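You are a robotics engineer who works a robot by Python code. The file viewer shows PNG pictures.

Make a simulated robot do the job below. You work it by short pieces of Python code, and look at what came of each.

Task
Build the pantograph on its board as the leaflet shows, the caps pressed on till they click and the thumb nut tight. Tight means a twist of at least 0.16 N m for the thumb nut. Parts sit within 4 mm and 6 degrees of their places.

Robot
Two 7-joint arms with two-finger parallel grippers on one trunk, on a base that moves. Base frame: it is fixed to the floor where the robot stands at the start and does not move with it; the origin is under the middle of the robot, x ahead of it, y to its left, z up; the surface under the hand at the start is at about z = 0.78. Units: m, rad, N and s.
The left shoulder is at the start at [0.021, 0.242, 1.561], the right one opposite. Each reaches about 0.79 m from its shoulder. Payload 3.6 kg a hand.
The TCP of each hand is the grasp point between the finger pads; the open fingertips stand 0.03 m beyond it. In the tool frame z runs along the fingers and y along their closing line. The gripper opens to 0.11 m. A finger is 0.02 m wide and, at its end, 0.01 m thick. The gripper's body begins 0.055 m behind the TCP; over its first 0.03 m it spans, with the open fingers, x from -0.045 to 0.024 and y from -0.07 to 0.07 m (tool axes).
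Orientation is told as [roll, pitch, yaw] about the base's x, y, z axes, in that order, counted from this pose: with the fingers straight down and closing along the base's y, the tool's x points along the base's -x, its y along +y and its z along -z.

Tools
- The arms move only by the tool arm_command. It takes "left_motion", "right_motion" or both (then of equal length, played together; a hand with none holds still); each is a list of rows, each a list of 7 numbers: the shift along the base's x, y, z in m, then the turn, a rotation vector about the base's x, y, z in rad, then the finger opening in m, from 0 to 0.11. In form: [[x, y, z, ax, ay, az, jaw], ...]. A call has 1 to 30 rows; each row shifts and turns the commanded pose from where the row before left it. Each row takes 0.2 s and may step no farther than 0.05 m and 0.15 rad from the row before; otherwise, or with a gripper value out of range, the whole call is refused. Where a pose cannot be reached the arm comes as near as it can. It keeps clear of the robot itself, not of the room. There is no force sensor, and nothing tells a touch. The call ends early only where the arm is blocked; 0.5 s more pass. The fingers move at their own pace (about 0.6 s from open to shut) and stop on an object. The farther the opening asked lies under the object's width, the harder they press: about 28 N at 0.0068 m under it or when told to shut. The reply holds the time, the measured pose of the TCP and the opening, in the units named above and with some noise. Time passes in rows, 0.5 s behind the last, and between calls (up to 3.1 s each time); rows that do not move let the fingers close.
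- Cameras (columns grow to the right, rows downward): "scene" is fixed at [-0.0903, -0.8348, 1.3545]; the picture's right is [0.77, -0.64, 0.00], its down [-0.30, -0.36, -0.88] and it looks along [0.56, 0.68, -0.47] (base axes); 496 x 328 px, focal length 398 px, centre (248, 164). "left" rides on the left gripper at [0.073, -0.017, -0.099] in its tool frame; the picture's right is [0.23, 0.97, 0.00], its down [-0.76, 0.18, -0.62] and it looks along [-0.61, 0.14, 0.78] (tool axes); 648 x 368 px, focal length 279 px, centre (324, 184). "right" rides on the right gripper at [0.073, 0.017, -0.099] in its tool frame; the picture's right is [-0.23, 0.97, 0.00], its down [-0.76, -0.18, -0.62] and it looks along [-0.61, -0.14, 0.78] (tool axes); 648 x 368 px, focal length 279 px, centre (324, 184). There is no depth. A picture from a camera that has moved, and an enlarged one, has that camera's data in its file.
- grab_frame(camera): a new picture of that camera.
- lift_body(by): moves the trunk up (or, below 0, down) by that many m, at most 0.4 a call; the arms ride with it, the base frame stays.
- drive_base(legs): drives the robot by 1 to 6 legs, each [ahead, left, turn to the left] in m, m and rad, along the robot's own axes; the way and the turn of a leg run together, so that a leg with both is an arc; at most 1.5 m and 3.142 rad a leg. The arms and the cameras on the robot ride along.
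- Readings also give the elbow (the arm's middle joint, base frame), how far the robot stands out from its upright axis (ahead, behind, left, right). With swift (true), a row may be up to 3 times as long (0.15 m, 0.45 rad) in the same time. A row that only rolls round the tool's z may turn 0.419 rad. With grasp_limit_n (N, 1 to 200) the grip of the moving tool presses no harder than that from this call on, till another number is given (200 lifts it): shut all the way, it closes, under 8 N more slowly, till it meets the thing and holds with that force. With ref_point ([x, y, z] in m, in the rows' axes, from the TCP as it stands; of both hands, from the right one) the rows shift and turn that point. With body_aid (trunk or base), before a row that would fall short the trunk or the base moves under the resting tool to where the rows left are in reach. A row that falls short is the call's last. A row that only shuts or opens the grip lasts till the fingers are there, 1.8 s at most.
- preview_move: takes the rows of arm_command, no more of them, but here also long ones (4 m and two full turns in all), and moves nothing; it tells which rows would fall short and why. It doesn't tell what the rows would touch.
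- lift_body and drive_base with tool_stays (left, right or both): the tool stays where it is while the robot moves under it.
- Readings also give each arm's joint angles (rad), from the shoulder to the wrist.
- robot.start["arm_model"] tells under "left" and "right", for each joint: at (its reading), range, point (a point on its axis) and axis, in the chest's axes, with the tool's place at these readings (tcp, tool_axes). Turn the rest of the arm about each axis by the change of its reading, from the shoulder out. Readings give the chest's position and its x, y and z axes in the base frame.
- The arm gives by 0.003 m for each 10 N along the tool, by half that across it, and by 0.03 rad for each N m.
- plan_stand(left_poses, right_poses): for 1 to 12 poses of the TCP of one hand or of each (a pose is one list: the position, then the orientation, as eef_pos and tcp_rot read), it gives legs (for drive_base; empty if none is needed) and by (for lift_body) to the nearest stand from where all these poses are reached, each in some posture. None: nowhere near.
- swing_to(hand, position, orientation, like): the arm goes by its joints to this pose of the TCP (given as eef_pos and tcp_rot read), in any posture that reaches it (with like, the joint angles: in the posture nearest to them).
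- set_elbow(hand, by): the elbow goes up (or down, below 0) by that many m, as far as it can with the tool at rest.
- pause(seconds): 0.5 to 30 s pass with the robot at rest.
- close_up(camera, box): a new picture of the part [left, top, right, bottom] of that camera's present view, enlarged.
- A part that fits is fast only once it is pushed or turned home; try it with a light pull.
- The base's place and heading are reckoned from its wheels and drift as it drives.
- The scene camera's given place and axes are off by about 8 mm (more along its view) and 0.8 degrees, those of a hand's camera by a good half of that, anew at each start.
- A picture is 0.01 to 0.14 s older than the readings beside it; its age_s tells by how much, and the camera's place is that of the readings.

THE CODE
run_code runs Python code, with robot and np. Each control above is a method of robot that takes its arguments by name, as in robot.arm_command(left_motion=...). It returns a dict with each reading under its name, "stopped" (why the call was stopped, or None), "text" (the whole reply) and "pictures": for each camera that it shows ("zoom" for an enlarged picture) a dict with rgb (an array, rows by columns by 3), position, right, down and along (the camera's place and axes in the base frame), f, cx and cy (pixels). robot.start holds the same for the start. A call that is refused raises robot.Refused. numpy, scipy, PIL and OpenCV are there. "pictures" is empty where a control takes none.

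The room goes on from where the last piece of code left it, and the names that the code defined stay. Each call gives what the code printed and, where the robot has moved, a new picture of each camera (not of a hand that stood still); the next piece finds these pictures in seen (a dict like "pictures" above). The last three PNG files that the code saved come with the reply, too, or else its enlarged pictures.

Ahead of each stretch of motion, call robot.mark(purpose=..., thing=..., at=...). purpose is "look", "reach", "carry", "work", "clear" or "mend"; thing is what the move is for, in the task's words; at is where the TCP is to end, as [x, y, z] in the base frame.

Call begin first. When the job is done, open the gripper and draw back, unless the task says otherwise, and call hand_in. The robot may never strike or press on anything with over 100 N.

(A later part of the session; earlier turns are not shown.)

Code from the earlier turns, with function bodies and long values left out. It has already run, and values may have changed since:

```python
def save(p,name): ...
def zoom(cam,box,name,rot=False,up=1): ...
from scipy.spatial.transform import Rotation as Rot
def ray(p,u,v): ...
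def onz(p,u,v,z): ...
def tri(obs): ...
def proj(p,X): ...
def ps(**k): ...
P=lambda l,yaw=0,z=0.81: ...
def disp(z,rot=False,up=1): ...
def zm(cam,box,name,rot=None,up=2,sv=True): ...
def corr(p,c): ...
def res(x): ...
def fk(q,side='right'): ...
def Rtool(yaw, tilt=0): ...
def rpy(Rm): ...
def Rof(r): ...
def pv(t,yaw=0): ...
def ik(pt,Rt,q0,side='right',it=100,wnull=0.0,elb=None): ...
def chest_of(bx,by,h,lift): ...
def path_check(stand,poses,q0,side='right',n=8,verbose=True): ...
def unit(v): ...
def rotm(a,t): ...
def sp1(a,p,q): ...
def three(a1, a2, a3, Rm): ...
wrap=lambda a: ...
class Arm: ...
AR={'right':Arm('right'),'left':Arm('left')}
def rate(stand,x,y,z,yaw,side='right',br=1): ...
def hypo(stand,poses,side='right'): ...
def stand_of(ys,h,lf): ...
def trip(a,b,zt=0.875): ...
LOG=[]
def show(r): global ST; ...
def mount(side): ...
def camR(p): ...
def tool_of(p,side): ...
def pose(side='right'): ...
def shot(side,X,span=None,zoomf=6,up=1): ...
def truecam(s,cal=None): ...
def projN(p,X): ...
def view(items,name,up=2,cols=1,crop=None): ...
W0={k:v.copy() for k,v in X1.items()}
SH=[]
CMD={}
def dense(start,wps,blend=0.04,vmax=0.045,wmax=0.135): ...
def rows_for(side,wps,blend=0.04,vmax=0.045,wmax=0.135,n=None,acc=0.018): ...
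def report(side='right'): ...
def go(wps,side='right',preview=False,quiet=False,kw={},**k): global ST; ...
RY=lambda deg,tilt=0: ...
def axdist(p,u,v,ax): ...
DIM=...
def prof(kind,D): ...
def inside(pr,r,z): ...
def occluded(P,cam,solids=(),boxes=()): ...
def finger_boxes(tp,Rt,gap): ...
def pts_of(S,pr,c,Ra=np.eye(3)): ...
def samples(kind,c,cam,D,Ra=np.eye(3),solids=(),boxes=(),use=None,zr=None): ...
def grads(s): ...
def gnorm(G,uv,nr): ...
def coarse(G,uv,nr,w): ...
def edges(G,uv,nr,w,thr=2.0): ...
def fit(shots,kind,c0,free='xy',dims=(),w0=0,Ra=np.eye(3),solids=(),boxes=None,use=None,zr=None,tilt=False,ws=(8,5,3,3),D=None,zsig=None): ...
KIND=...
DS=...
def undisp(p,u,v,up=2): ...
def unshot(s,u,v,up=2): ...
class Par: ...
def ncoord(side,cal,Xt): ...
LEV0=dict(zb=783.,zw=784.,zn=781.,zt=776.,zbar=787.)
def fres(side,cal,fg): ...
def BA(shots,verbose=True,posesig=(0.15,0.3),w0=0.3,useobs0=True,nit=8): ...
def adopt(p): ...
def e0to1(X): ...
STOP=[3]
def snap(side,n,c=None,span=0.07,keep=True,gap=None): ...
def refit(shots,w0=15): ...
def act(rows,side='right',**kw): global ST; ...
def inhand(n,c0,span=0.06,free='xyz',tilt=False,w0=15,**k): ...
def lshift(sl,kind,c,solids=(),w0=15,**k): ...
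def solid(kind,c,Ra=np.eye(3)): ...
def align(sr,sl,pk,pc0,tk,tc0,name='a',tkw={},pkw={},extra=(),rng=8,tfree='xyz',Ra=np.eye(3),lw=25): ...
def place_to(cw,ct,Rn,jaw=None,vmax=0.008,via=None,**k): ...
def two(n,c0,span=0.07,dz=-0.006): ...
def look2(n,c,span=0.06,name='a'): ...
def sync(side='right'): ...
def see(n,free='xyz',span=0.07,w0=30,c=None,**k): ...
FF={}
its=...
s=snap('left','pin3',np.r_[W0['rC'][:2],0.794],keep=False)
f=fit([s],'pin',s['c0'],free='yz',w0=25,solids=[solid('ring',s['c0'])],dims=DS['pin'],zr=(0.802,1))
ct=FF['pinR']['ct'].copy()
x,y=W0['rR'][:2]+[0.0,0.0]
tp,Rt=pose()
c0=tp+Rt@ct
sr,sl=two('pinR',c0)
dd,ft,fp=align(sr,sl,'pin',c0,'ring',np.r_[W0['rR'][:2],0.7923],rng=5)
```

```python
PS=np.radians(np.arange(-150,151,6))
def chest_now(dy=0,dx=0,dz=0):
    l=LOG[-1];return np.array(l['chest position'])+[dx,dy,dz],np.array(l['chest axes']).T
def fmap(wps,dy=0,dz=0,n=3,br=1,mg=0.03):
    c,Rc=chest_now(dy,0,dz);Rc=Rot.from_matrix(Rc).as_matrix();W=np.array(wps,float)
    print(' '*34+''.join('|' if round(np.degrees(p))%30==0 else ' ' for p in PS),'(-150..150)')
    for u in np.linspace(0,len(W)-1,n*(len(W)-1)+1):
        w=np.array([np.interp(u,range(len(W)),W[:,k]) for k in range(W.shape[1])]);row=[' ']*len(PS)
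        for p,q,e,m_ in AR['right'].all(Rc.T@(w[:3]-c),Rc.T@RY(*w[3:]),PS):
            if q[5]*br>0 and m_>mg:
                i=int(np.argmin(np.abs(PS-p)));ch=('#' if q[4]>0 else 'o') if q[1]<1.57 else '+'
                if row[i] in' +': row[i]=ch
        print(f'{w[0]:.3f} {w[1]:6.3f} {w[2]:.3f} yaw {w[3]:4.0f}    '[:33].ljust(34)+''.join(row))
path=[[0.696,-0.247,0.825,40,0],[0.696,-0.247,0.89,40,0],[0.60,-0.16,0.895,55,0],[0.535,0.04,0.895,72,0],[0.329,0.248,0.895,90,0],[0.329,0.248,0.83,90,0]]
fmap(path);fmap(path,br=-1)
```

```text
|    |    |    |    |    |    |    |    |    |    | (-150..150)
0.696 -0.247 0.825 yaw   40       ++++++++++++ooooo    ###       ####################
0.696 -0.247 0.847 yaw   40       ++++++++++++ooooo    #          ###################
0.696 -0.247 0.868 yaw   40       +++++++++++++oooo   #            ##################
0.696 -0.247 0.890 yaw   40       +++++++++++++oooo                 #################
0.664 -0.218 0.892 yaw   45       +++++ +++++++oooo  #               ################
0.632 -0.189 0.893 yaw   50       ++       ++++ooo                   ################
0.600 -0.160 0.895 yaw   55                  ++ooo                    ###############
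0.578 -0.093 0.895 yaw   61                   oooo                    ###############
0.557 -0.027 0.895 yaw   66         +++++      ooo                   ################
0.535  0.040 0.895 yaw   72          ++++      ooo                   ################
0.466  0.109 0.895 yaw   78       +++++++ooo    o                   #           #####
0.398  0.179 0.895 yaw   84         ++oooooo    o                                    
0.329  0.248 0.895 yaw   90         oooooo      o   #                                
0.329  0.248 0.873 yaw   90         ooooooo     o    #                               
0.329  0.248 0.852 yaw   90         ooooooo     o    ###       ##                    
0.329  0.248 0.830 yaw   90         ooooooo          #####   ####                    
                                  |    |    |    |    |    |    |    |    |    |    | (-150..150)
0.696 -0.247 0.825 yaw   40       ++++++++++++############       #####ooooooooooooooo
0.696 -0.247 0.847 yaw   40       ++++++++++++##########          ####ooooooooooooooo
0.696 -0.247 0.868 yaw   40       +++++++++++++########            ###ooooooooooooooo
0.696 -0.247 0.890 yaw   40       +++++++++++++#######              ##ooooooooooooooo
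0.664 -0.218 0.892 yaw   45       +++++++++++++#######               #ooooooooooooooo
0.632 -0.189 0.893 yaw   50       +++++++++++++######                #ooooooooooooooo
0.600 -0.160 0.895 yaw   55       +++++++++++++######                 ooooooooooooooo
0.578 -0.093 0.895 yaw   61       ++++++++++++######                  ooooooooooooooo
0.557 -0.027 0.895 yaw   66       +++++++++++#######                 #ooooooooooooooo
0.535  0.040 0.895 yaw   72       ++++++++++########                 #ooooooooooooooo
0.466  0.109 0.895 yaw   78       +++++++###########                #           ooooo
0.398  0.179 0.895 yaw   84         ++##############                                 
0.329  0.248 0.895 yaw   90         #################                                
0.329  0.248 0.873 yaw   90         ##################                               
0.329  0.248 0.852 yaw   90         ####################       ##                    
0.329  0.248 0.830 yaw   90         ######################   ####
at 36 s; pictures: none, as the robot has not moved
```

```python
def sols(x,y,z,yaw,tilt=0,br=1,psis=PS,dy=0):
    c,Rc=chest_now(dy);Rc=Rot.from_matrix(Rc).as_matrix()
    return [(np.degrees(p),q,Rc@e+c,m_) for p,q,e,m_ in AR['right'].all(Rc.T@(np.array([x,y,z])-c),Rc.T@RY(yaw,tilt),psis) if q[5]*br>0 and q[1]<1.57]
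def clear_pt(P):
    # distance to leaflet, table/tray, wall+sill, left hand
    a=np.array([0.589,0.782]);b=np.array([0.742,1.046]);u=np.clip(((P[[0,2]]-a)@(b-a))/((b-a)@(b-a)),0,1)
    dl=np.hypot(np.linalg.norm(P[[0,2]]-(a+u*(b-a))),max(0,-0.11-P[1],P[1]-0.32))
    return np.array([dl,P[2]-0.80,0.79-P[0],np.linalg.norm(P-[0.08,0.22,0.96])-0.10])
def swing_eval(q0,q1,verbose=False):
    c,Rc=chest_now();T=[];cl=[]
    for s in np.linspace(0,1,31):
        p,Rm,pts,_=fk(q0+(q1-q0)*s);p=Rc@p+c;Rm=Rc@Rm;pts=pts@Rc.T+c;T.append(p)
        sph=[(pts[3],0.06),((pts[3]+pts[5])/2,0.045),(pts[5],0.055),(p-0.08*Rm[:,2],0.08),(p+0.02*Rm[:,2],0.03),(p+Rm@[0.073,0.017,-0.105],0.03)]
        cl.append(np.min([clear_pt(P)-r for P,r in sph],0))
        if verbose and round(s*30)%3==0: print(round(s,1),p,Rm[:,2].round(2),'el',pts[3].round(2),cl[-1].round(3))
    T=np.array(T);d=T[-1]-T[0];u=np.clip((T-T[0])@d/(d@d),0,1);dev=np.linalg.norm(T-T[0]-u[:,None]*d,axis=1).max()
    return dev,min(T[0,2],T[-1,2])-T[:,2].min(),np.min(cl,0)
for P in [(0.696,-0.247,0.825,40),(0.738,-0.187,0.82,0),(0.735,-0.535,0.82,0),(0.479,-0.335,0.82,90),(0.479,-0.335,0.82,-90),(0.329,0.248,0.84,90),(0.329,0.248,0.84,0),(0.362,0.22,0.86,140),(0.362,0.22,0.86,-40),(0.43,0.22,0.86,39),(0.43,0.22,0.86,219)]:
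    S=[s for s in sols(*P,br=-1) if s[0]<0];b=max(S,key=lambda s:s[3]) if S else None
    print(P,'none' if b is None else (min(s[0] for s in S).round(),max(s[0] for s in S).round(),b[0].round(),b[1].round(2),b[2].round(2)))
q_now=np.array(ST['right_joint angles'])
for P1 in [(0.62,-0.25,0.92,40),(0.55,-0.2,0.95,40),(0.55,0.0,0.92,60),(0.47,0.08,0.90,70)]:
    S=[s for s in sols(*P1) if s[0]>0 and s[1][4]>0 and s[3]>0.1]
    if not S: print(P1,'no');continue
    q0=min(S,key=lambda s:s[0])[1]
    for P2 in [(0.36,0.17,0.92,90),(0.33,0.24,0.92,90),(0.33,0.24,0.92,10),(0.45,0.05,0.95,60)]:
        for s in sols(*P2,br=-1,psis=np.radians([-60,-100])):
            dev,sk,cl=swing_eval(q0,s[1]);print(P1,P2,round(s[0]),'dev %.2f sink %.2f'%(dev,sk),cl.round(3),np.abs(s[1]-q0).max().round(1))
```

```text
(0.696, -0.247, 0.825, 40) (np.float64(-84.0), np.float64(-12.0), np.float64(-42.0), array([-0.48,  0.7 ,  1.17,  1.58,  1.72, -2.27,  0.71]), array([ 0.45, -0.38,  0.97]))
(0.738, -0.187, 0.82, 0) (np.float64(-90.0), np.float64(-6.0), np.float64(-48.0), array([-0.38,  0.91,  0.95,  1.35,  1.68, -2.08,  1.36]), array([ 0.49, -0.34,  0.99]))
(0.735, -0.535, 0.82, 0) (np.float64(-96.0), np.float64(-6.0), np.float64(-18.0), array([-0.61,  0.88,  1.95,  0.55,  1.11, -1.94,  0.18]), array([ 0.48, -0.4 ,  1.03]))
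(0.479, -0.335, 0.82, 90) (np.float64(-72.0), np.float64(-30.0), np.float64(-60.0), array([-0.91,  0.02,  1.22,  2.34,  1.7 , -2.07, -0.22]), array([ 0.24, -0.49,  0.99]))
(0.479, -0.335, 0.82, -90) (np.float64(-72.0), np.float64(-48.0), np.float64(-66.0), array([-0.99,  0.06,  1.17,  2.34,  1.67, -1.94,  2.91]), array([ 0.24, -0.5 ,  1.02]))
(0.329, 0.248, 0.84, 90) (np.float64(-138.0), np.float64(-18.0), np.float64(-78.0), array([ 1.34,  0.65, -1.31,  1.45,  1.84, -1.86,  1.17]), array([ 0.46, -0.01,  1.05]))
(0.329, 0.248, 0.84, 0) (np.float64(-138.0), np.float64(-18.0), np.float64(-114.0), array([ 1.83,  0.6 , -2.09,  1.45,  2.07, -1.31,  2.56]), array([0.46, 0.02, 1.15]))
(0.362, 0.22, 0.86, 140) (np.float64(-132.0), np.float64(-36.0), np.float64(-84.0), array([ 1.43,  0.81, -1.42,  1.59,  1.92, -1.81,  0.28]), array([ 0.5 , -0.03,  1.08]))
(0.362, 0.22, 0.86, -40) (np.float64(-102.0), np.float64(-36.0), np.float64(-48.0), array([ 0.96,  0.58, -0.64,  1.59,  1.85, -2.46, -2.67]), array([ 0.44, -0.05,  0.97]))
(0.43, 0.22, 0.86, 39) (np.float64(-132.0), np.float64(-24.0), np.float64(-78.0), array([ 1.33,  0.88, -1.24,  1.48,  1.9 , -1.87,  1.86]), array([ 0.51, -0.06,  1.07]))
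(0.43, 0.22, 0.86, 219) (np.float64(-132.0), np.float64(-24.0), np.float64(-78.0), array([ 1.33,  0.88, -1.24,  1.48,  1.9 , -1.87, -1.28]), array([ 0.51, -0.06,  1.07]))
(0.62, -0.25, 0.92, 40) (0.36, 0.17, 0.92, 90) -60 dev 0.58 sink 0.00 [0.082 0.07  0.054 0.092] 5.2
(0.62, -0.25, 0.92, 40) (0.36, 0.17, 0.92, 90) -100 dev 0.66 sink 0.00 [0.082 0.07  0.061 0.047] 4.4
(0.62, -0.25, 0.92, 40) (0.33, 0.24, 0.92, 90) -60 dev 0.58 sink 0.00 [0.082 0.07  0.031 0.071] 5.2
(0.62, -0.25, 0.92, 40) (0.33, 0.24, 0.92, 90) -100 dev 0.65 sink 0.00 [0.08  0.07  0.044 0.042] 4.4
(0.62, -0.25, 0.92, 40) (0.33, 0.24, 0.92, 10) -60 dev 0.58 sink 0.00 [0.082 0.07  0.031 0.058] 5.2
(0.62, -0.25, 0.92, 40) (0.33, 0.24, 0.92, 10) -100 dev 0.65 sink 0.00 [0.08  0.07  0.044 0.042] 4.4
(0.62, -0.25, 0.92, 40) (0.45, 0.05, 0.95, 60) -60 dev 0.54 sink 0.00 [0.082 0.07  0.075 0.198] 5.3
(0.55, -0.2, 0.95, 40) (0.36, 0.17, 0.92, 90) -60 dev 0.57 sink 0.00 [0.102 0.07  0.125 0.08 ] 5.2
(0.55, -0.2, 0.95, 40) (0.36, 0.17, 0.92, 90) -100 dev 0.66 sink 0.00 [0.102 0.07  0.134 0.033] 4.3
(0.55, -0.2, 0.95, 40) (0.33, 0.24, 0.92, 90) -60 dev 0.58 sink 0.00 [0.102 0.07  0.108 0.067] 5.1
(0.55, -0.2, 0.95, 40) (0.33, 0.24, 0.92, 90) -100 dev 0.66 sink 0.00 [0.102 0.07  0.119 0.028] 4.4
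(0.55, -0.2, 0.95, 40) (0.33, 0.24, 0.92, 10) -60 dev 0.58 sink 0.00 [0.102 0.07  0.108 0.058] 5.1
(0.55, -0.2, 0.95, 40) (0.33, 0.24, 0.92, 10) -100 dev 0.66 sink 0.00 [0.102 0.07  0.119 0.028] 4.4
(0.55, -0.2, 0.95, 40) (0.45, 0.05, 0.95, 60) -60 dev 0.52 sink 0.00 [0.102 0.1   0.141 0.185] 5.3
(0.55, 0.0, 0.92, 60) (0.36, 0.17, 0.92, 90) -60 dev 0.55 sink 0.00 [0.034 0.07  0.058 0.054] 5.1
(0.55, 0.0, 0.92, 60) (0.36, 0.17, 0.92, 90) -100 dev 0.67 sink 0.00 [0.054 0.07  0.09  0.015] 4.2
(0.55, 0.0, 0.92, 60) (0.33, 0.24, 0.92, 90) -60 dev 0.56 sink 0.00 [0.037 0.07  0.059 0.045] 5.0
(0.55, 0.0, 0.92, 60) (0.33, 0.24, 0.92, 90) -100 dev 0.66 sink 0.00 [0.053 0.07  0.088 0.013] 4.3
(0.55, 0.0, 0.92, 60) (0.33, 0.24, 0.92, 10) -60 dev 0.56 sink 0.00 [0.037 0.07  0.059 0.045] 5.0
(0.55, 0.0, 0.92, 60) (0.33, 0.24, 0.92, 10) -100 dev 0.66 sink 0.00 [0.053 0.07  0.088 0.013] 4.3
(0.55, 0.0, 0.92, 60) (0.45, 0.05, 0.95, 60) -60 dev 0.49 sink 0.00 [0.021 0.07  0.047 0.106] 5.2
(0.47, 0.08, 0.9, 70) (0.36, 0.17, 0.92, 90) -60 dev 0.67 sink 0.00 [-0.025  0.05  -0.01   0.106] 3.5
(0.47, 0.08, 0.9, 70) (0.36, 0.17, 0.92, 90) -100 dev 0.83 sink 0.00 [0.001 0.05  0.007 0.069] 4.2
(0.47, 0.08, 0.9, 70) (0.33, 0.24, 0.92, 90) -60 dev 0.69 sink 0.00 [-0.021  0.05  -0.022  0.074] 3.4
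(0.47, 0.08, 0.9, 70) (0.33, 0.24, 0.92, 90) -100 dev 0.83 sink 0.00 [ 0.001  0.05  -0.007  0.052] 4.1
(0.47, 0.08, 0.9, 70) (0.33, 0.24, 0.92, 10) -60 dev 0.69 sink 0.00 [-0.021  0.05  -0.022  0.058] 3.4
(0.47, 0.08, 0.9, 70) (0.33, 0.24, 0.92, 10) -100 dev 0.83 sink 0.00 [ 0.001  0.05  -0.007  0.052] 4.1
(0.47, 0.08, 0.9, 70) (0.45, 0.05, 0.95, 60) -60 dev 0.57 sink 0.00 [-0.023  0.048  0.014  0.217] 3.6
at 36 s; pictures: none, as the robot has not moved
```

```python
for tl in[50,65,80]:
  for Wp,az in[((0.44,0.24,1.07),55),((0.42,0.29,1.07),62)]:
    P1=np.array(Wp)+0.19*RY(az,tl)[:,2]
    for s0 in sols(*P1,az,tl,psis=np.radians([0,40])):
        best=[]
        for tl2 in[tl-15,tl]:
          for az2 in[70,90,110]:
            for Wq in[(0.36,0.22,1.08),(0.36,0.30,1.08)]:
                P2=np.array(Wq)+0.19*RY(az2,tl2)[:,2]
                for s in sols(*P2,az2,tl2,br=-1,psis=np.radians([-30,-60])):
                    dev,sk,cl=swing_eval(s0[1],s[1]);best.append((round(dev,3),round(sk,3),cl.round(2),tl2,az2,Wq,round(s[0]),s[1].round(2)))
        print(tl,P1.round(3),az,'psi0',round(s0[0]),s0[1].round(2),'->',min(best,key=lambda b:b[0]+3*max(0,b[1]-0.03)))
```

```text
50 [0.523 0.359 0.948] 55 psi0 0 [0.93 0.16 0.12 1.37 2.54 1.52 2.92] -> (np.float64(0.224), np.float64(0.0), array([0.1 , 0.08, 0.18, 0.12]), 50, 70, (0.36, 0.3, 1.08), -30, array([ 1.13,  0.28, -0.45,  1.16,  0.59, -1.39,  0.85]))
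50 [0.523 0.359 0.948] 55 psi0 40 [ 1.09 -0.23  0.69  1.37  2.24  1.33  2.53] -> (np.float64(0.283), np.float64(0.0), array([0.1 , 0.1 , 0.16, 0.08]), 50, 70, (0.36, 0.3, 1.08), -30, array([ 1.13,  0.28, -0.45,  1.16,  0.59, -1.39,  0.85]))
50 [0.488 0.419 0.948] 62 psi0 0 [1.07 0.11 0.06 1.11 2.63 1.35 2.95] -> (np.float64(0.213), np.float64(0.0), array([0.14, 0.1 , 0.21, 0.13]), 50, 70, (0.36, 0.3, 1.08), -30, array([ 1.13,  0.28, -0.45,  1.16,  0.59, -1.39,  0.85]))
50 [0.488 0.419 0.948] 62 psi0 40 [ 1.2  -0.21  0.68  1.11  2.28  1.2   2.59] -> (np.float64(0.266), np.float64(0.0), array([0.14, 0.1 , 0.18, 0.08]), 50, 70, (0.36, 0.3, 1.08), -30, array([ 1.13,  0.28, -0.45,  1.16,  0.59, -1.39,  0.85]))
65 [0.539 0.381 0.99 ] 55 psi0 40 [ 1.09 -0.23  0.69  1.37  2.42  1.02  2.59] -> (np.float64(0.242), np.float64(0.0), array([0.12, 0.12, 0.17, 0.08]), 65, 70, (0.36, 0.3, 1.08), -30, array([ 1.13,  0.28, -0.45,  1.16,  0.35, -1.1 ,  0.83]))
65 [0.501 0.442 0.99 ] 62 psi0 40 [ 1.2  -0.21  0.68  1.11  2.46  0.89  2.64] -> (np.float64(0.222), np.float64(0.0), array([0.15, 0.13, 0.2 , 0.08]), 65, 70, (0.36, 0.3, 1.08), -30, array([ 1.13,  0.28, -0.45,  1.16,  0.35, -1.1 ,  0.83]))
80 [0.547 0.393 1.037] 55 psi0 40 [ 1.09 -0.23  0.69  1.37  2.63  0.72  2.58] -> (np.float64(0.196), np.float64(0.0), array([0.13, 0.12, 0.18, 0.08]), 80, 70, (0.36, 0.3, 1.08), -30, array([ 1.13,  0.28, -0.45,  1.16,  0.07, -0.84,  0.89]))
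80 [0.508 0.455 1.037] 62 psi0 40 [ 1.2  -0.21  0.68  1.11  2.68  0.6   2.61] -> (np.float64(0.175), np.float64(0.0), array([0.17, 0.13, 0.21, 0.08]), 80, 70, (0.36, 0.3, 1.08), -30, array([ 1.13,  0.28, -0.45,  1.16,  0.07, -0.84,  0.89]))
at 36 s; pictures: none, as the robot has not moved
```

```python
def RR(az,tilt,roll): return RY(az,tilt)@Rot.from_euler('z',-np.radians(roll)).as_matrix()
tp=CMD['right'][0].copy()
w1=[([tp[0],tp[1],0.89],RY(40),0.015),([0.60,-0.15,0.90],RR(50,12,5),0.015),([0.55,0.08,0.93],RR(58,38,15),0.015),([0.52,0.30,0.99],RR(60,64,22),0.015),([0.505,0.44,1.035],RR(62,80,25),0.015)]
r=go(w1,blend=[0.02,0.08,0.1,0.07])
q0=np.array(ST['right_joint angles']);best=[]
for tl2 in[60,70,80]:
  for az2 in[70,80,90,100]:
    for ro in[-20,10]:
      for Wq in[(0.35,0.22,1.06),(0.36,0.28,1.06),(0.36,0.28,1.09)]:
        R2=RR(az2,tl2,ro);P2=np.array(Wq)+0.19*R2[:,2];c,Rc=chest_now();Rc=Rot.from_matrix(Rc).as_matrix()
        for p_,q,e,m_ in AR['right'].all(Rc.T@(P2-c),Rc.T@R2,np.radians([-30,-50])):
            if q[5]<0 and q[1]<1.5 and q[4]>-0.5 and m_>0.15:
                dev,sk,cl=swing_eval(q0,q);best.append((round(dev,3),round(sk,3),cl.round(2),tl2,az2,ro,P2,round(np.degrees(p_)),q))
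best.sort(key=lambda b:b[0]+3*max(0,b[1]-0.03))
for b in best[:12]: print(b[:6],b[6].round(3),b[7],b[8].round(2))
```

```text
t 40.7 rows 21 gap 0.0186 q [1.108, -0.183, 0.552, 1.227, 2.674, 0.689, 2.25] el [0.26, 0.0479, 0.9837] chest [0.0114, -0.1923, 1.1511]
right at [0.5059 0.441  1.0364] rpy [-67.19 -63.37 131.05] err mm [0.88 1.04 1.38] err mrad [ 1.5  3.  -6.7]
(np.float64(0.172), np.float64(0.0), array([0.16, 0.12, 0.21, 0.09]), 80, 70, -20) [0.424 0.456 1.057] -30 [ 1.08  0.32 -0.43  1.3   0.13 -0.94  1.23]
(np.float64(0.172), np.float64(0.0), array([0.16, 0.12, 0.21, 0.09]), 80, 70, 10) [0.424 0.456 1.057] -30 [ 1.08  0.32 -0.43  1.3   0.13 -0.94  0.71]
(np.float64(0.175), np.float64(0.0), array([0.16, 0.11, 0.22, 0.09]), 80, 90, -20) [0.36  0.467 1.027] -30 [ 1.04  0.31 -0.43  1.27  0.51 -0.69  0.75]
(np.float64(0.175), np.float64(0.0), array([0.16, 0.11, 0.22, 0.09]), 80, 90, 10) [0.36  0.467 1.027] -30 [ 1.04  0.31 -0.43  1.27  0.51 -0.69  0.22]
(np.float64(0.175), np.float64(0.0), array([0.16, 0.11, 0.22, 0.09]), 80, 100, -20) [0.328 0.464 1.027] -30 [ 1.04  0.31 -0.43  1.27  0.82 -0.67  0.45]
(np.float64(0.175), np.float64(0.0), array([0.16, 0.11, 0.22, 0.09]), 80, 100, 10) [0.328 0.464 1.027] -30 [ 1.04  0.31 -0.43  1.27  0.82 -0.67 -0.07]
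(np.float64(0.176), np.float64(0.0), array([0.16, 0.11, 0.21, 0.09]), 80, 80, -20) [0.392 0.464 1.027] -30 [ 1.04  0.31 -0.43  1.27  0.25 -0.76  1.02]
(np.float64(0.176), np.float64(0.0), array([0.16, 0.11, 0.21, 0.09]), 80, 80, 10) [0.392 0.464 1.027] -30 [ 1.04  0.31 -0.43  1.27  0.25 -0.76  0.5 ]
(np.float64(0.177), np.float64(0.0), array([0.16, 0.11, 0.21, 0.09]), 80, 70, -20) [0.424 0.456 1.027] -30 [ 1.04  0.31 -0.43  1.27  0.06 -0.87  1.26]
(np.float64(0.177), np.float64(0.0), array([0.16, 0.11, 0.21, 0.09]), 80, 70, 10) [0.424 0.456 1.027] -30 [ 1.04  0.31 -0.43  1.27  0.06 -0.87  0.73]
(np.float64(0.179), np.float64(0.0), array([0.16, 0.12, 0.21, 0.09]), 80, 80, -20) [0.392 0.464 1.057] -30 [ 1.08  0.32 -0.43  1.3   0.31 -0.83  1.02]
(np.float64(0.179), np.float64(0.0), array([0.16, 0.12, 0.21, 0.09]), 80, 80, 10) [0.392 0.464 1.057] -30 [ 1.08  0.32 -0.43  1.3   0.31 -0.83  0.49]
at 41 s; pictures: scene, right
```

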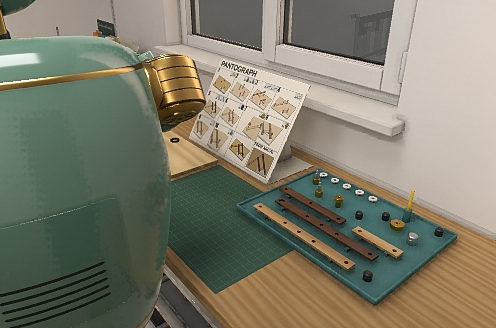

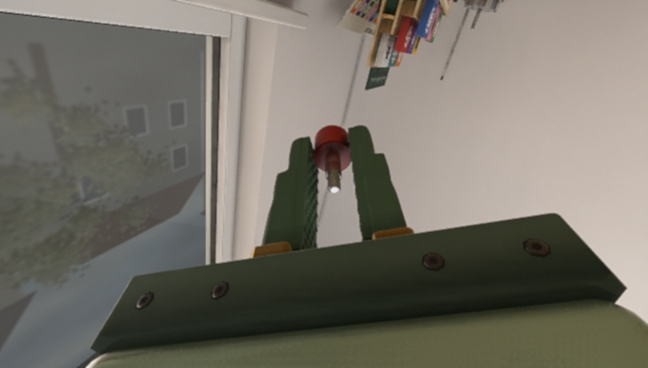

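```python
cand=[b for b in best if b[0]<=0.188 and b[1]<0.02 and b[4]>=90]
cand.sort(key=lambda b:(b[3],b[7],b[0]))
for b in cand[:5]: print(b[:6],b[6].round(3),b[7],b[8].round(2))
b=cand[0];R2=RR(b[4],b[3],b[5]);swing_eval(q0,b[8],True)
r=robot.swing_to(hand='right',position=[float(v) for v in b[6]],orientation=[float(v) for v in rpy(R2)],like=[float(v) for v in b[8]]);show(r)
CMD['right']=[b[6].copy(),R2,0.015];report()
```

```text
(np.float64(0.188), np.float64(0.0), array([0.16, 0.11, 0.22, 0.09]), 70, 100, -20) [0.329 0.456 0.995] -30 [ 1.04  0.31 -0.43  1.27  0.86 -0.88  0.52]
(np.float64(0.188), np.float64(0.0), array([0.16, 0.11, 0.22, 0.09]), 70, 100, 10) [0.329 0.456 0.995] -30 [ 1.04  0.31 -0.43  1.27  0.86 -0.88 -0.  ]
(np.float64(0.175), np.float64(0.0), array([0.16, 0.11, 0.22, 0.09]), 80, 90, -20) [0.36  0.467 1.027] -30 [ 1.04  0.31 -0.43  1.27  0.51 -0.69  0.75]
(np.float64(0.175), np.float64(0.0), array([0.16, 0.11, 0.22, 0.09]), 80, 90, 10) [0.36  0.467 1.027] -30 [ 1.04  0.31 -0.43  1.27  0.51 -0.69  0.22]
(np.float64(0.175), np.float64(0.0), array([0.16, 0.11, 0.22, 0.09]), 80, 100, -20) [0.328 0.464 1.027] -30 [ 1.04  0.31 -0.43  1.27  0.82 -0.67  0.45]
0.0 [0.506  0.4383 1.0374] [ 0.47  0.87 -0.17] el [0.26 0.05 0.98] [0.164 0.121 0.242 0.09 ]
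0.1 [0.5253 0.4303 1.0821] [ 0.58  0.82 -0.  ] el [0.27 0.05 0.98] [0.165 0.12  0.223 0.101]
0.2 [0.5248 0.4252 1.13  ] [0.59 0.78 0.19] el [0.29 0.04 0.98] [0.18  0.118 0.223 0.112]
0.3 [0.5045 0.4246 1.1723] [0.51 0.77 0.38] el [0.3  0.04 0.98] [0.212 0.117 0.245 0.123]
0.4 [0.4682 0.429  1.2008] [0.36 0.78 0.51] el [0.31 0.04 0.98] [0.242 0.115 0.27  0.134]
0.5 [0.4226 0.4373 1.2095] [0.15 0.82 0.55] el [0.32 0.03 0.97] [0.267 0.114 0.3   0.146]
0.6 [0.3764 0.4476 1.1959] [-0.05  0.87  0.49] el [0.33 0.03 0.97] [0.256 0.113 0.33  0.153]
0.7 [0.3384 0.4572 1.1612] [-0.21  0.92  0.34] el [0.35 0.02 0.97] [0.246 0.112 0.355 0.154]
0.8 [0.3155 0.4631 1.1108] [-0.29  0.95  0.12] el [0.36 0.02 0.97] [0.235 0.111 0.364 0.138]
0.9 [0.3122 0.4631 1.0524] [-0.28  0.95 -0.12] el [0.37 0.01 0.97] [0.225 0.11  0.361 0.113]
1.0 [0.3291 0.4558 0.9952] [-0.16  0.93 -0.34] el [0.38 0.01 0.97] [0.214 0.11  0.349 0.125]
Traceback (most recent call last):
  File "code51", line 6, in <module>
    r=robot.swing_to(hand='right',position=[float(v) for v in b[6]],orientation=[float(v) for v in rpy(R2)],like=[float(v) for v in b[8]]);show(r)
Refused: it found no way there; nothing moved
at 41 s; pictures: scene
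```

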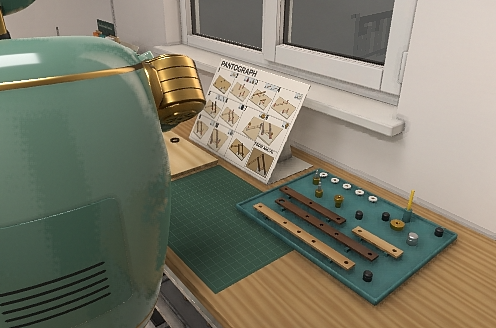

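```python
best=[]
c,Rc=chest_now();Rc=Rot.from_matrix(Rc).as_matrix()
for tl2 in[80,90,100]:
  for az2 in[75,90,100]:
      for Wq in[(0.37,0.28,1.06),(0.38,0.30,1.08)]:
        R2=RR(az2,tl2,-15);P2=np.array(Wq)+0.19*R2[:,2]
        for p_,q,e,m_ in AR['right'].all(Rc.T@(P2-c),Rc.T@R2,np.radians([-10,-30])):
            if q[5]<0 and q[1]<1.5 and q[4]>-0.8 and m_>0.15:
                dev,sk,cl=swing_eval(q0,q);best.append((round(dev,3),round(sk,3),cl.round(2),tl2,az2,-15,P2,round(np.degrees(p_)),q))
best.sort(key=lambda b:-b[0])
done=False
for lim in[0.172,0.155,0.135]:
    cand=[b for b in best if b[0]<=lim and b[1]<0.02 and b[4]>=90]
    if not cand: continue
    b=cand[0];R2=RR(b[4],b[3],b[5]);print(b[:6],b[6].round(3),b[7],b[8].round(2))
    try:
        r=robot.swing_to(hand='right',position=[float(v) for v in b[6]],orientation=[float(v) for v in rpy(R2)],like=[float(v) for v in b[8]]);show(r)
        CMD['right']=[b[6].copy(),R2,0.015];report();break
    except robot.Refused as e: print('refused',e)
```

```text
(np.float64(0.172), np.float64(0.0), array([0.16, 0.12, 0.22, 0.09]), 80, 100, -15) [0.348 0.484 1.047] -30 [ 1.14  0.31 -0.44  1.13  0.94 -0.65  0.24]
refused it found no way there; nothing moved
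(np.float64(0.153), np.float64(0.0), array([0.16, 0.12, 0.22, 0.09]), 90, 90, -15) [0.38 0.49 1.08] -30 [ 1.14  0.31 -0.44  1.13  0.5  -0.45  0.54]
refused it found no way there; nothing moved
(np.float64(0.134), np.float64(0.0), array([0.16, 0.09, 0.22, 0.09]), 90, 100, -15) [0.337 0.467 1.06 ] -10 [ 0.99  0.14 -0.12  1.26  0.93 -0.63 -0.07]
refused it found no way there; nothing moved
at 41 s; pictures: scene
```

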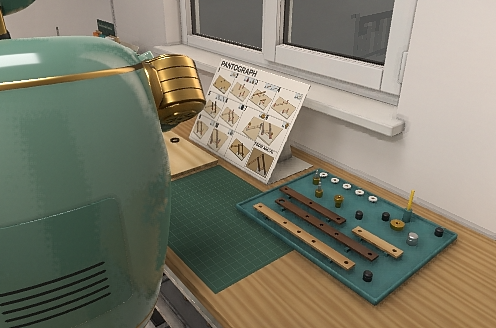

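```python
print(ST['right_tcp_rot'],rpy(CMD['right'][1]))
def wfk(q):
    c,Rc=chest_now();Rc=Rot.from_matrix(Rc).as_matrix();p,Rm,_,_=fk(q);return Rc@p+c,Rc@Rm
def jrows(qs,step=1.0,jaw=0.015):
    U=np.linspace(0,len(qs)-1,200*(len(qs)-1)+1);Q=np.array([np.interp(U,range(len(qs)),np.array(qs)[:,k]) for k in range(7)]).T
    Ps=[wfk(q) for q in Q];P=np.array([p[0] for p in Ps]);Rr=Rot.from_matrix(np.array([p[1] for p in Ps]))
    ds=np.maximum(np.maximum(np.linalg.norm(np.diff(P,axis=0),axis=1)/0.045,(Rr[1:]*Rr[:-1].inv()).magnitude()/0.14),np.abs(np.diff(Q,axis=0)).max(1)/0.35)
    S=np.r_[0,np.cumsum(ds)];N=int(np.ceil(S[-1]/step));idx=np.round(np.interp(np.linspace(0,S[-1],N+1),S,np.arange(len(S)))).astype(int)
    return [[*map(float,P[b]-P[a]),*map(float,(Rr[b]*Rr[a].inv()).as_rotvec()),jaw] for a,b in zip(idx[:-1],idx[1:])],Q[idx]
qR=[s for s in sols(0.329,0.248,0.895,90,br=-1,psis=np.radians([-60]))][0][1];print(qR)
for q6m in[-0.3,-0.5]:
    qa=q0.copy();qa[5]=q6m
    qb=np.array([1.12,0.1,0.0,1.23,1.2,-0.6,0.7])
    qc=np.array([1.15,0.35,-0.5,1.3,1.1,-1.1,0.6])
    rows,Q=jrows([q0,qa,qb,qc,qR]);print(len(rows))
    rows,Q=jrows([q0,qa,qb,qc,qR],step=len(rows)/29.5)
    print(robot.preview_move(right_motion=rows)['text'])
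for q in Q[::2]: p,Rm=wfk(q);print(p,Rm[:,2].round(2))
```

```text
[-1.173, -1.103, 2.288] [-1.1755 -1.1029  2.2964]
[ 1.2124  0.5876 -0.9252  1.5138  1.9487 -2.3236  1.3845]
50
every row is in reach
50
every row is in reach
[0.506  0.4383 1.0374] [ 0.47  0.87 -0.17]
[0.5263 0.4241 1.1088] [0.58 0.79 0.2 ]
[0.5152 0.3955 1.1779] [0.52 0.64 0.57]
[0.4835 0.3805 1.219 ] [0.35 0.56 0.75]
[0.4555 0.3933 1.2328] [0.21 0.61 0.76]
[0.4281 0.4068 1.2383] [0.08 0.67 0.73]
[0.4031 0.4204 1.236 ] [-0.03  0.74  0.67]
[0.3822 0.4337 1.2269] [-0.12  0.8   0.59]
[0.3665 0.4461 1.2123] [-0.18  0.86  0.48]
[0.3571 0.4566 1.1947] [-0.21  0.9   0.37]
[0.3536 0.4658 1.1745] [-0.2   0.94  0.26]
[0.3135 0.4657 1.132 ] [-0.33  0.94  0.01]
[0.2994 0.4558 1.0673] [-0.33  0.9  -0.29]
[0.2914 0.4159 0.9959] [-0.3   0.73 -0.62]
[0.2915 0.3362 0.9344] [-0.24  0.37 -0.9 ]
[0.329 0.248 0.895] [ 0. -0. -1.]
at 41 s; pictures: scene
```

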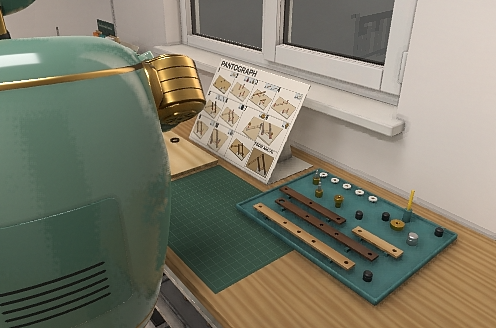

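```python
qa=q0.copy();qa[5]=-0.35
rows,Q=jrows([q0,qa,qb,qc,qR]);n1=26
print(len(rows),Q[n1].round(2),robot.preview_move(right_motion=rows[:n1])['text'])
r=act(rows[:n1])
```

```text
50 [ 1.12  0.02  0.15  1.23  1.61 -0.53  1.13] every row is in reach
t 46.3 gap 0.0186 q [1.133, -0.051, 0.26, 1.22, 1.567, -0.613, 1.114] el [0.2937, 0.0485, 0.9888]
right at [0.3714 0.4479 1.2128] rpy [129.02  35.77  34.96] err mm [-2.1   1.57 -1.38] err mrad [-1.5 -3.   5.2]
at 46 s; pictures: scene, right
```

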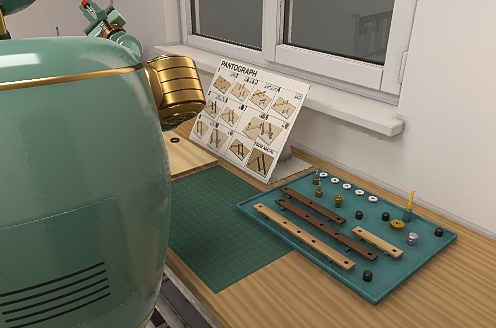

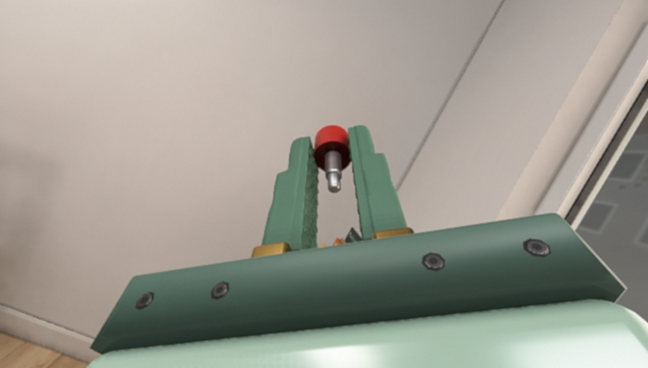

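```python
p_,R_=CMD['right'][0],CMD['right'][1];w_=p_-0.19*R_[:,2];x,y=W0['rR'][:2];Rf=RY(180)
# lean down about the wrist, rolling on the way
z0=R_[:,2];ax=unit(np.cross(z0,[0,0,-1]));ang=np.arccos(-z0[2]);Rd=rotm(ax,ang)@R_;yaw0=np.degrees(rpy(Rd)[2]);print(np.degrees(ang),yaw0,w_)
dro=(180-yaw0+180)%360-180
wps=[]
for s in[0.25,0.5,0.75,1.0]:
    Rs=rotm(ax,ang*s)@R_@Rot.from_euler('z',-np.radians(dro*s)).as_matrix();ws_=w_+(np.array([x,y,1.075])-w_)*s
    wps.append((ws_+0.19*Rs[:,2],Rs,0.015));print(wps[-1][0])
wps.append(([x,y,0.841],Rf,0.015))
r=go(wps,blend=[0.05,0.05,0.05,0.015],vmax=[0.045]*4+[0.02])
if r:
    tp,Rt=pose();c0=tp+Rt@ct;sr,sl=two('pinR',c0)
    dd,ft,fp=align(sr,sl,'pin',c0,'ring',np.r_[W0['rR'][:2],0.7923],rng=5);print(ST['right_eef_pos'])
```

```text
120.83427281327808 -33.7972479882692 [0.3996 0.2853 1.1168]
[0.3515 0.4636 1.1084]
[0.3378 0.4299 1.0021]
[0.3313 0.3519 0.9212]
[0.329  0.2482 0.885 ]
29 rows; preview: right hand would fall short: row 13, 14, 15, 16, 17, 18, 19, 20, 21, 22, 23, 24, 25, 26 (row 13: joint 2, 7 at its end (1 is at the shoulder); short by 0.009 m and 0.07 rad; another posture of the arm reaches the last pose; with body_aid the robot looks for a place from which the rows are in reach)
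at 46 s; pictures: scene
```

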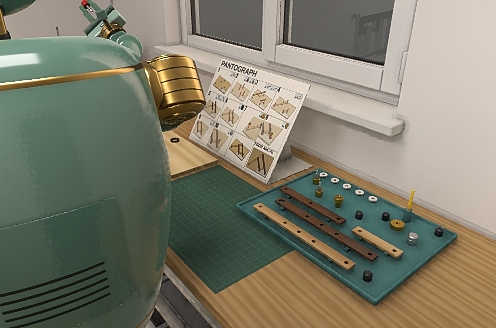

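```python
dro=90-yaw0;Rf=RY(90);wps=[]
for s in[0.25,0.5,0.75,1.0]:
    Rs=rotm(ax,ang*s)@R_@Rot.from_euler('z',-np.radians(dro*min(1,s*1.15))).as_matrix();ws_=w_+(np.array([x,y,1.075])-w_)*s
    wps.append((ws_+0.19*Rs[:,2],Rs,0.015))
wps.append(([x,y,0.841],Rf,0.015))
r=go(wps,blend=[0.05,0.05,0.05,0.015],vmax=[0.045]*4+[0.02])
if r:
    tp,Rt=pose();c0=tp+Rt@ct;sr,sl=two('pinR',c0)
    dd,ft,fp=align(sr,sl,'pin',c0,'ring',np.r_[W0['rR'][:2],0.7923],rng=5);print(ST['right_eef_pos'])
```

```text
t 52.1 rows 27 gap 0.0186 q [1.0, 0.469, -0.696, 1.463, 1.73, -2.384, 1.292] el [0.4168, -0.0205, 0.972] chest [0.0118, -0.1905, 1.1506]
right at [0.3301 0.2485 0.8407] rpy [ 0.01  0.09 89.82] err mm [ 1.09  0.24 -0.32] err mrad [-1.6  0.2 -3.1]
target [0.3301 0.2489 0.7915] map err [ 1.05  0.67 -0.75] med 0.33 [111, 202] left shift [0.   1.89 2.98]
part [0.3301 0.2481 0.8031] in hand [ 0.36  0.03 37.62] med 0.56 [150, 30] depth corr -2.3
delta mm [  0.     0.85 -11.51]  right only [-0.2  -0.15 -9.94]  left part fit [  0.     0.99 -11.55]
[0.331, 0.2475, 0.8433]
at 52 s; pictures: scene, right, a.png
```

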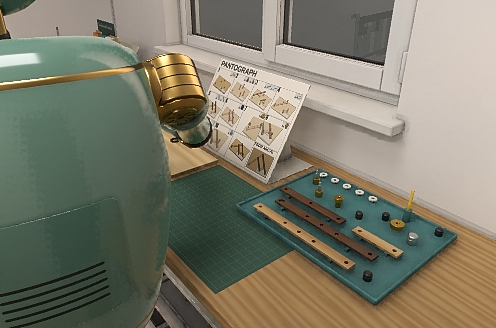

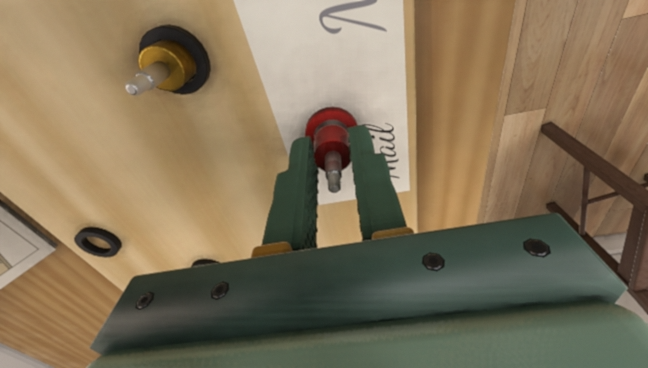

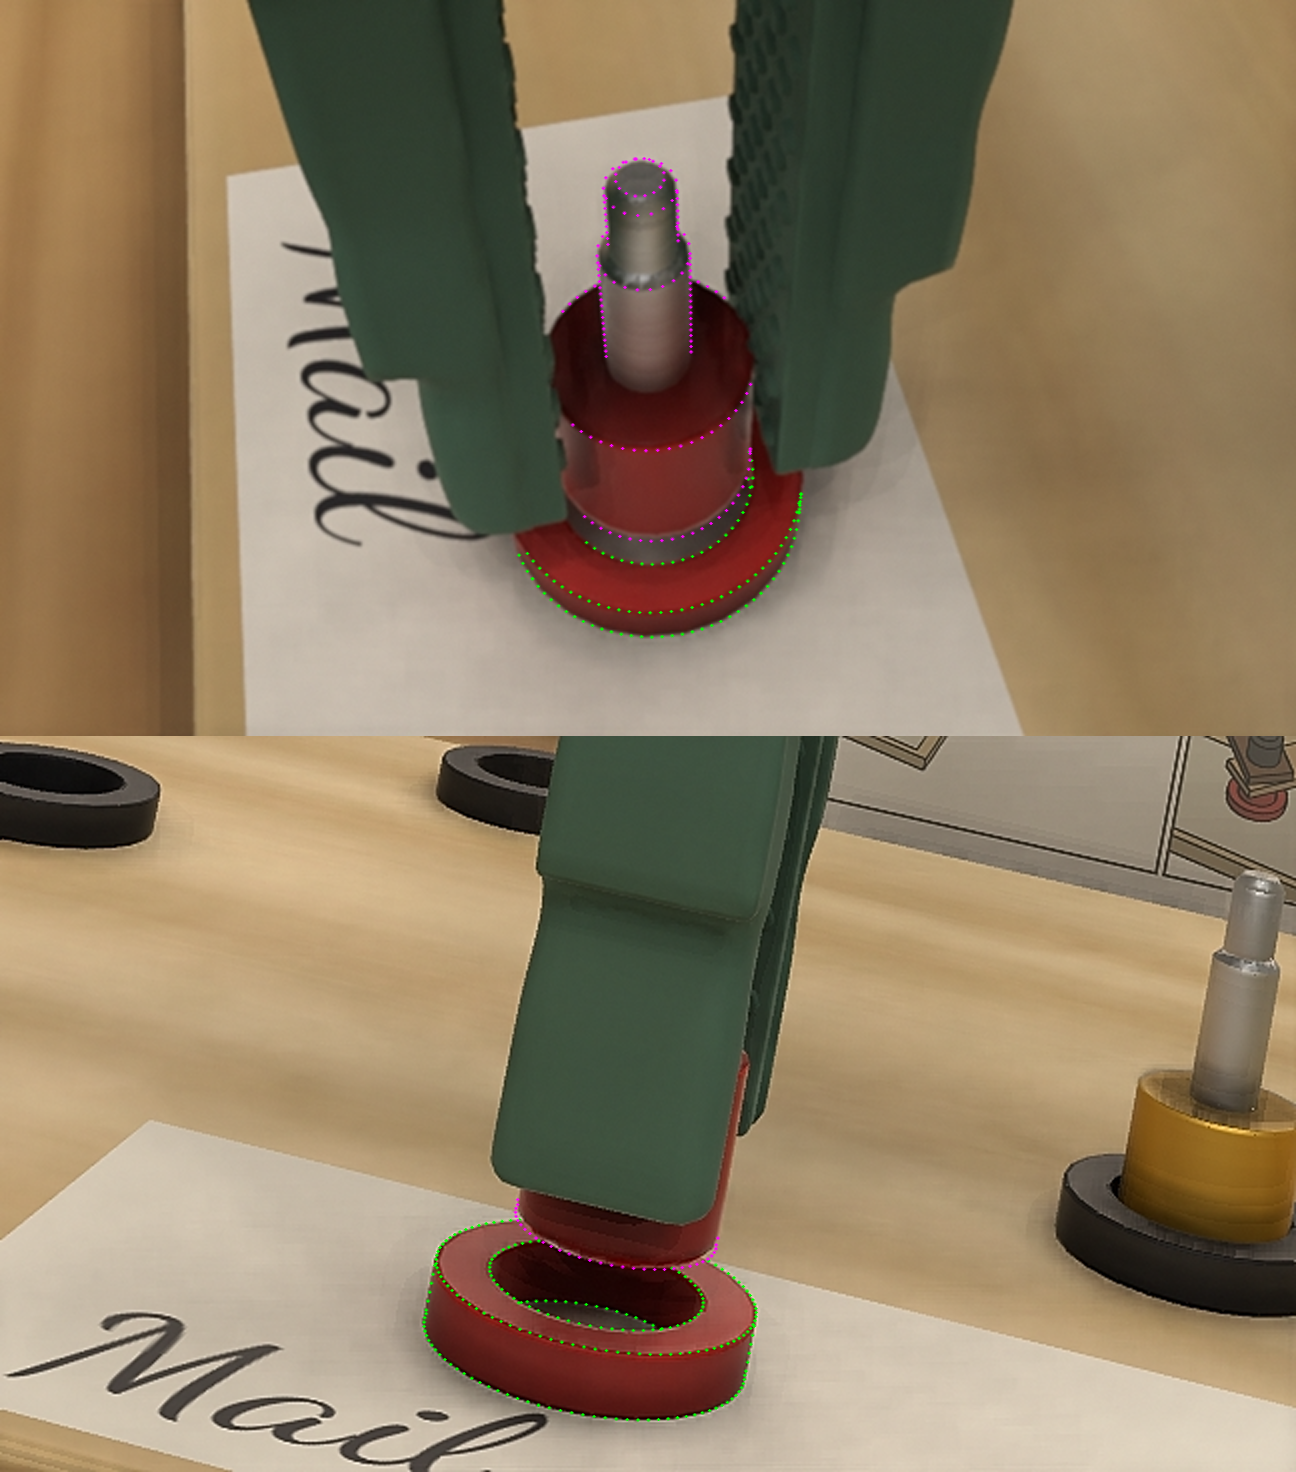

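```python
def descend(dd,total,jaw,step=0.003,gain=0.9,first=0.002):
    rows=[[dd[0]*gain,dd[1]*gain,-first,0,0,0,jaw]];n=int(np.ceil((total-first)/step))
    rows+=[[0,0,-(total-first)/n,0,0,0,jaw]]*n
    z0=ST['right_eef_pos'][2];r=act(rows);print('asked',round(total*1000,1),'sank',round((z0-r['right_eef_pos'][2])*1000,1));return r
descend(dd,0.0113,0.015)
sr,sl=look2('pinR',ft['c']-[0,0,0.01])
```

```text
t 53.4 gap 0.0186 q [0.981, 0.459, -0.688, 1.442, 1.679, -2.346, 1.244] el [0.4147, -0.0235, 0.9609]
right at [0.3298 0.2493 0.8316] rpy [ 0.05  0.11 89.83] err mm [0.81 0.24 1.94] err mrad [-2.   0.9 -3. ]
asked 11.3 sank 12.1
at 53 s; pictures: scene, right, a.png
```

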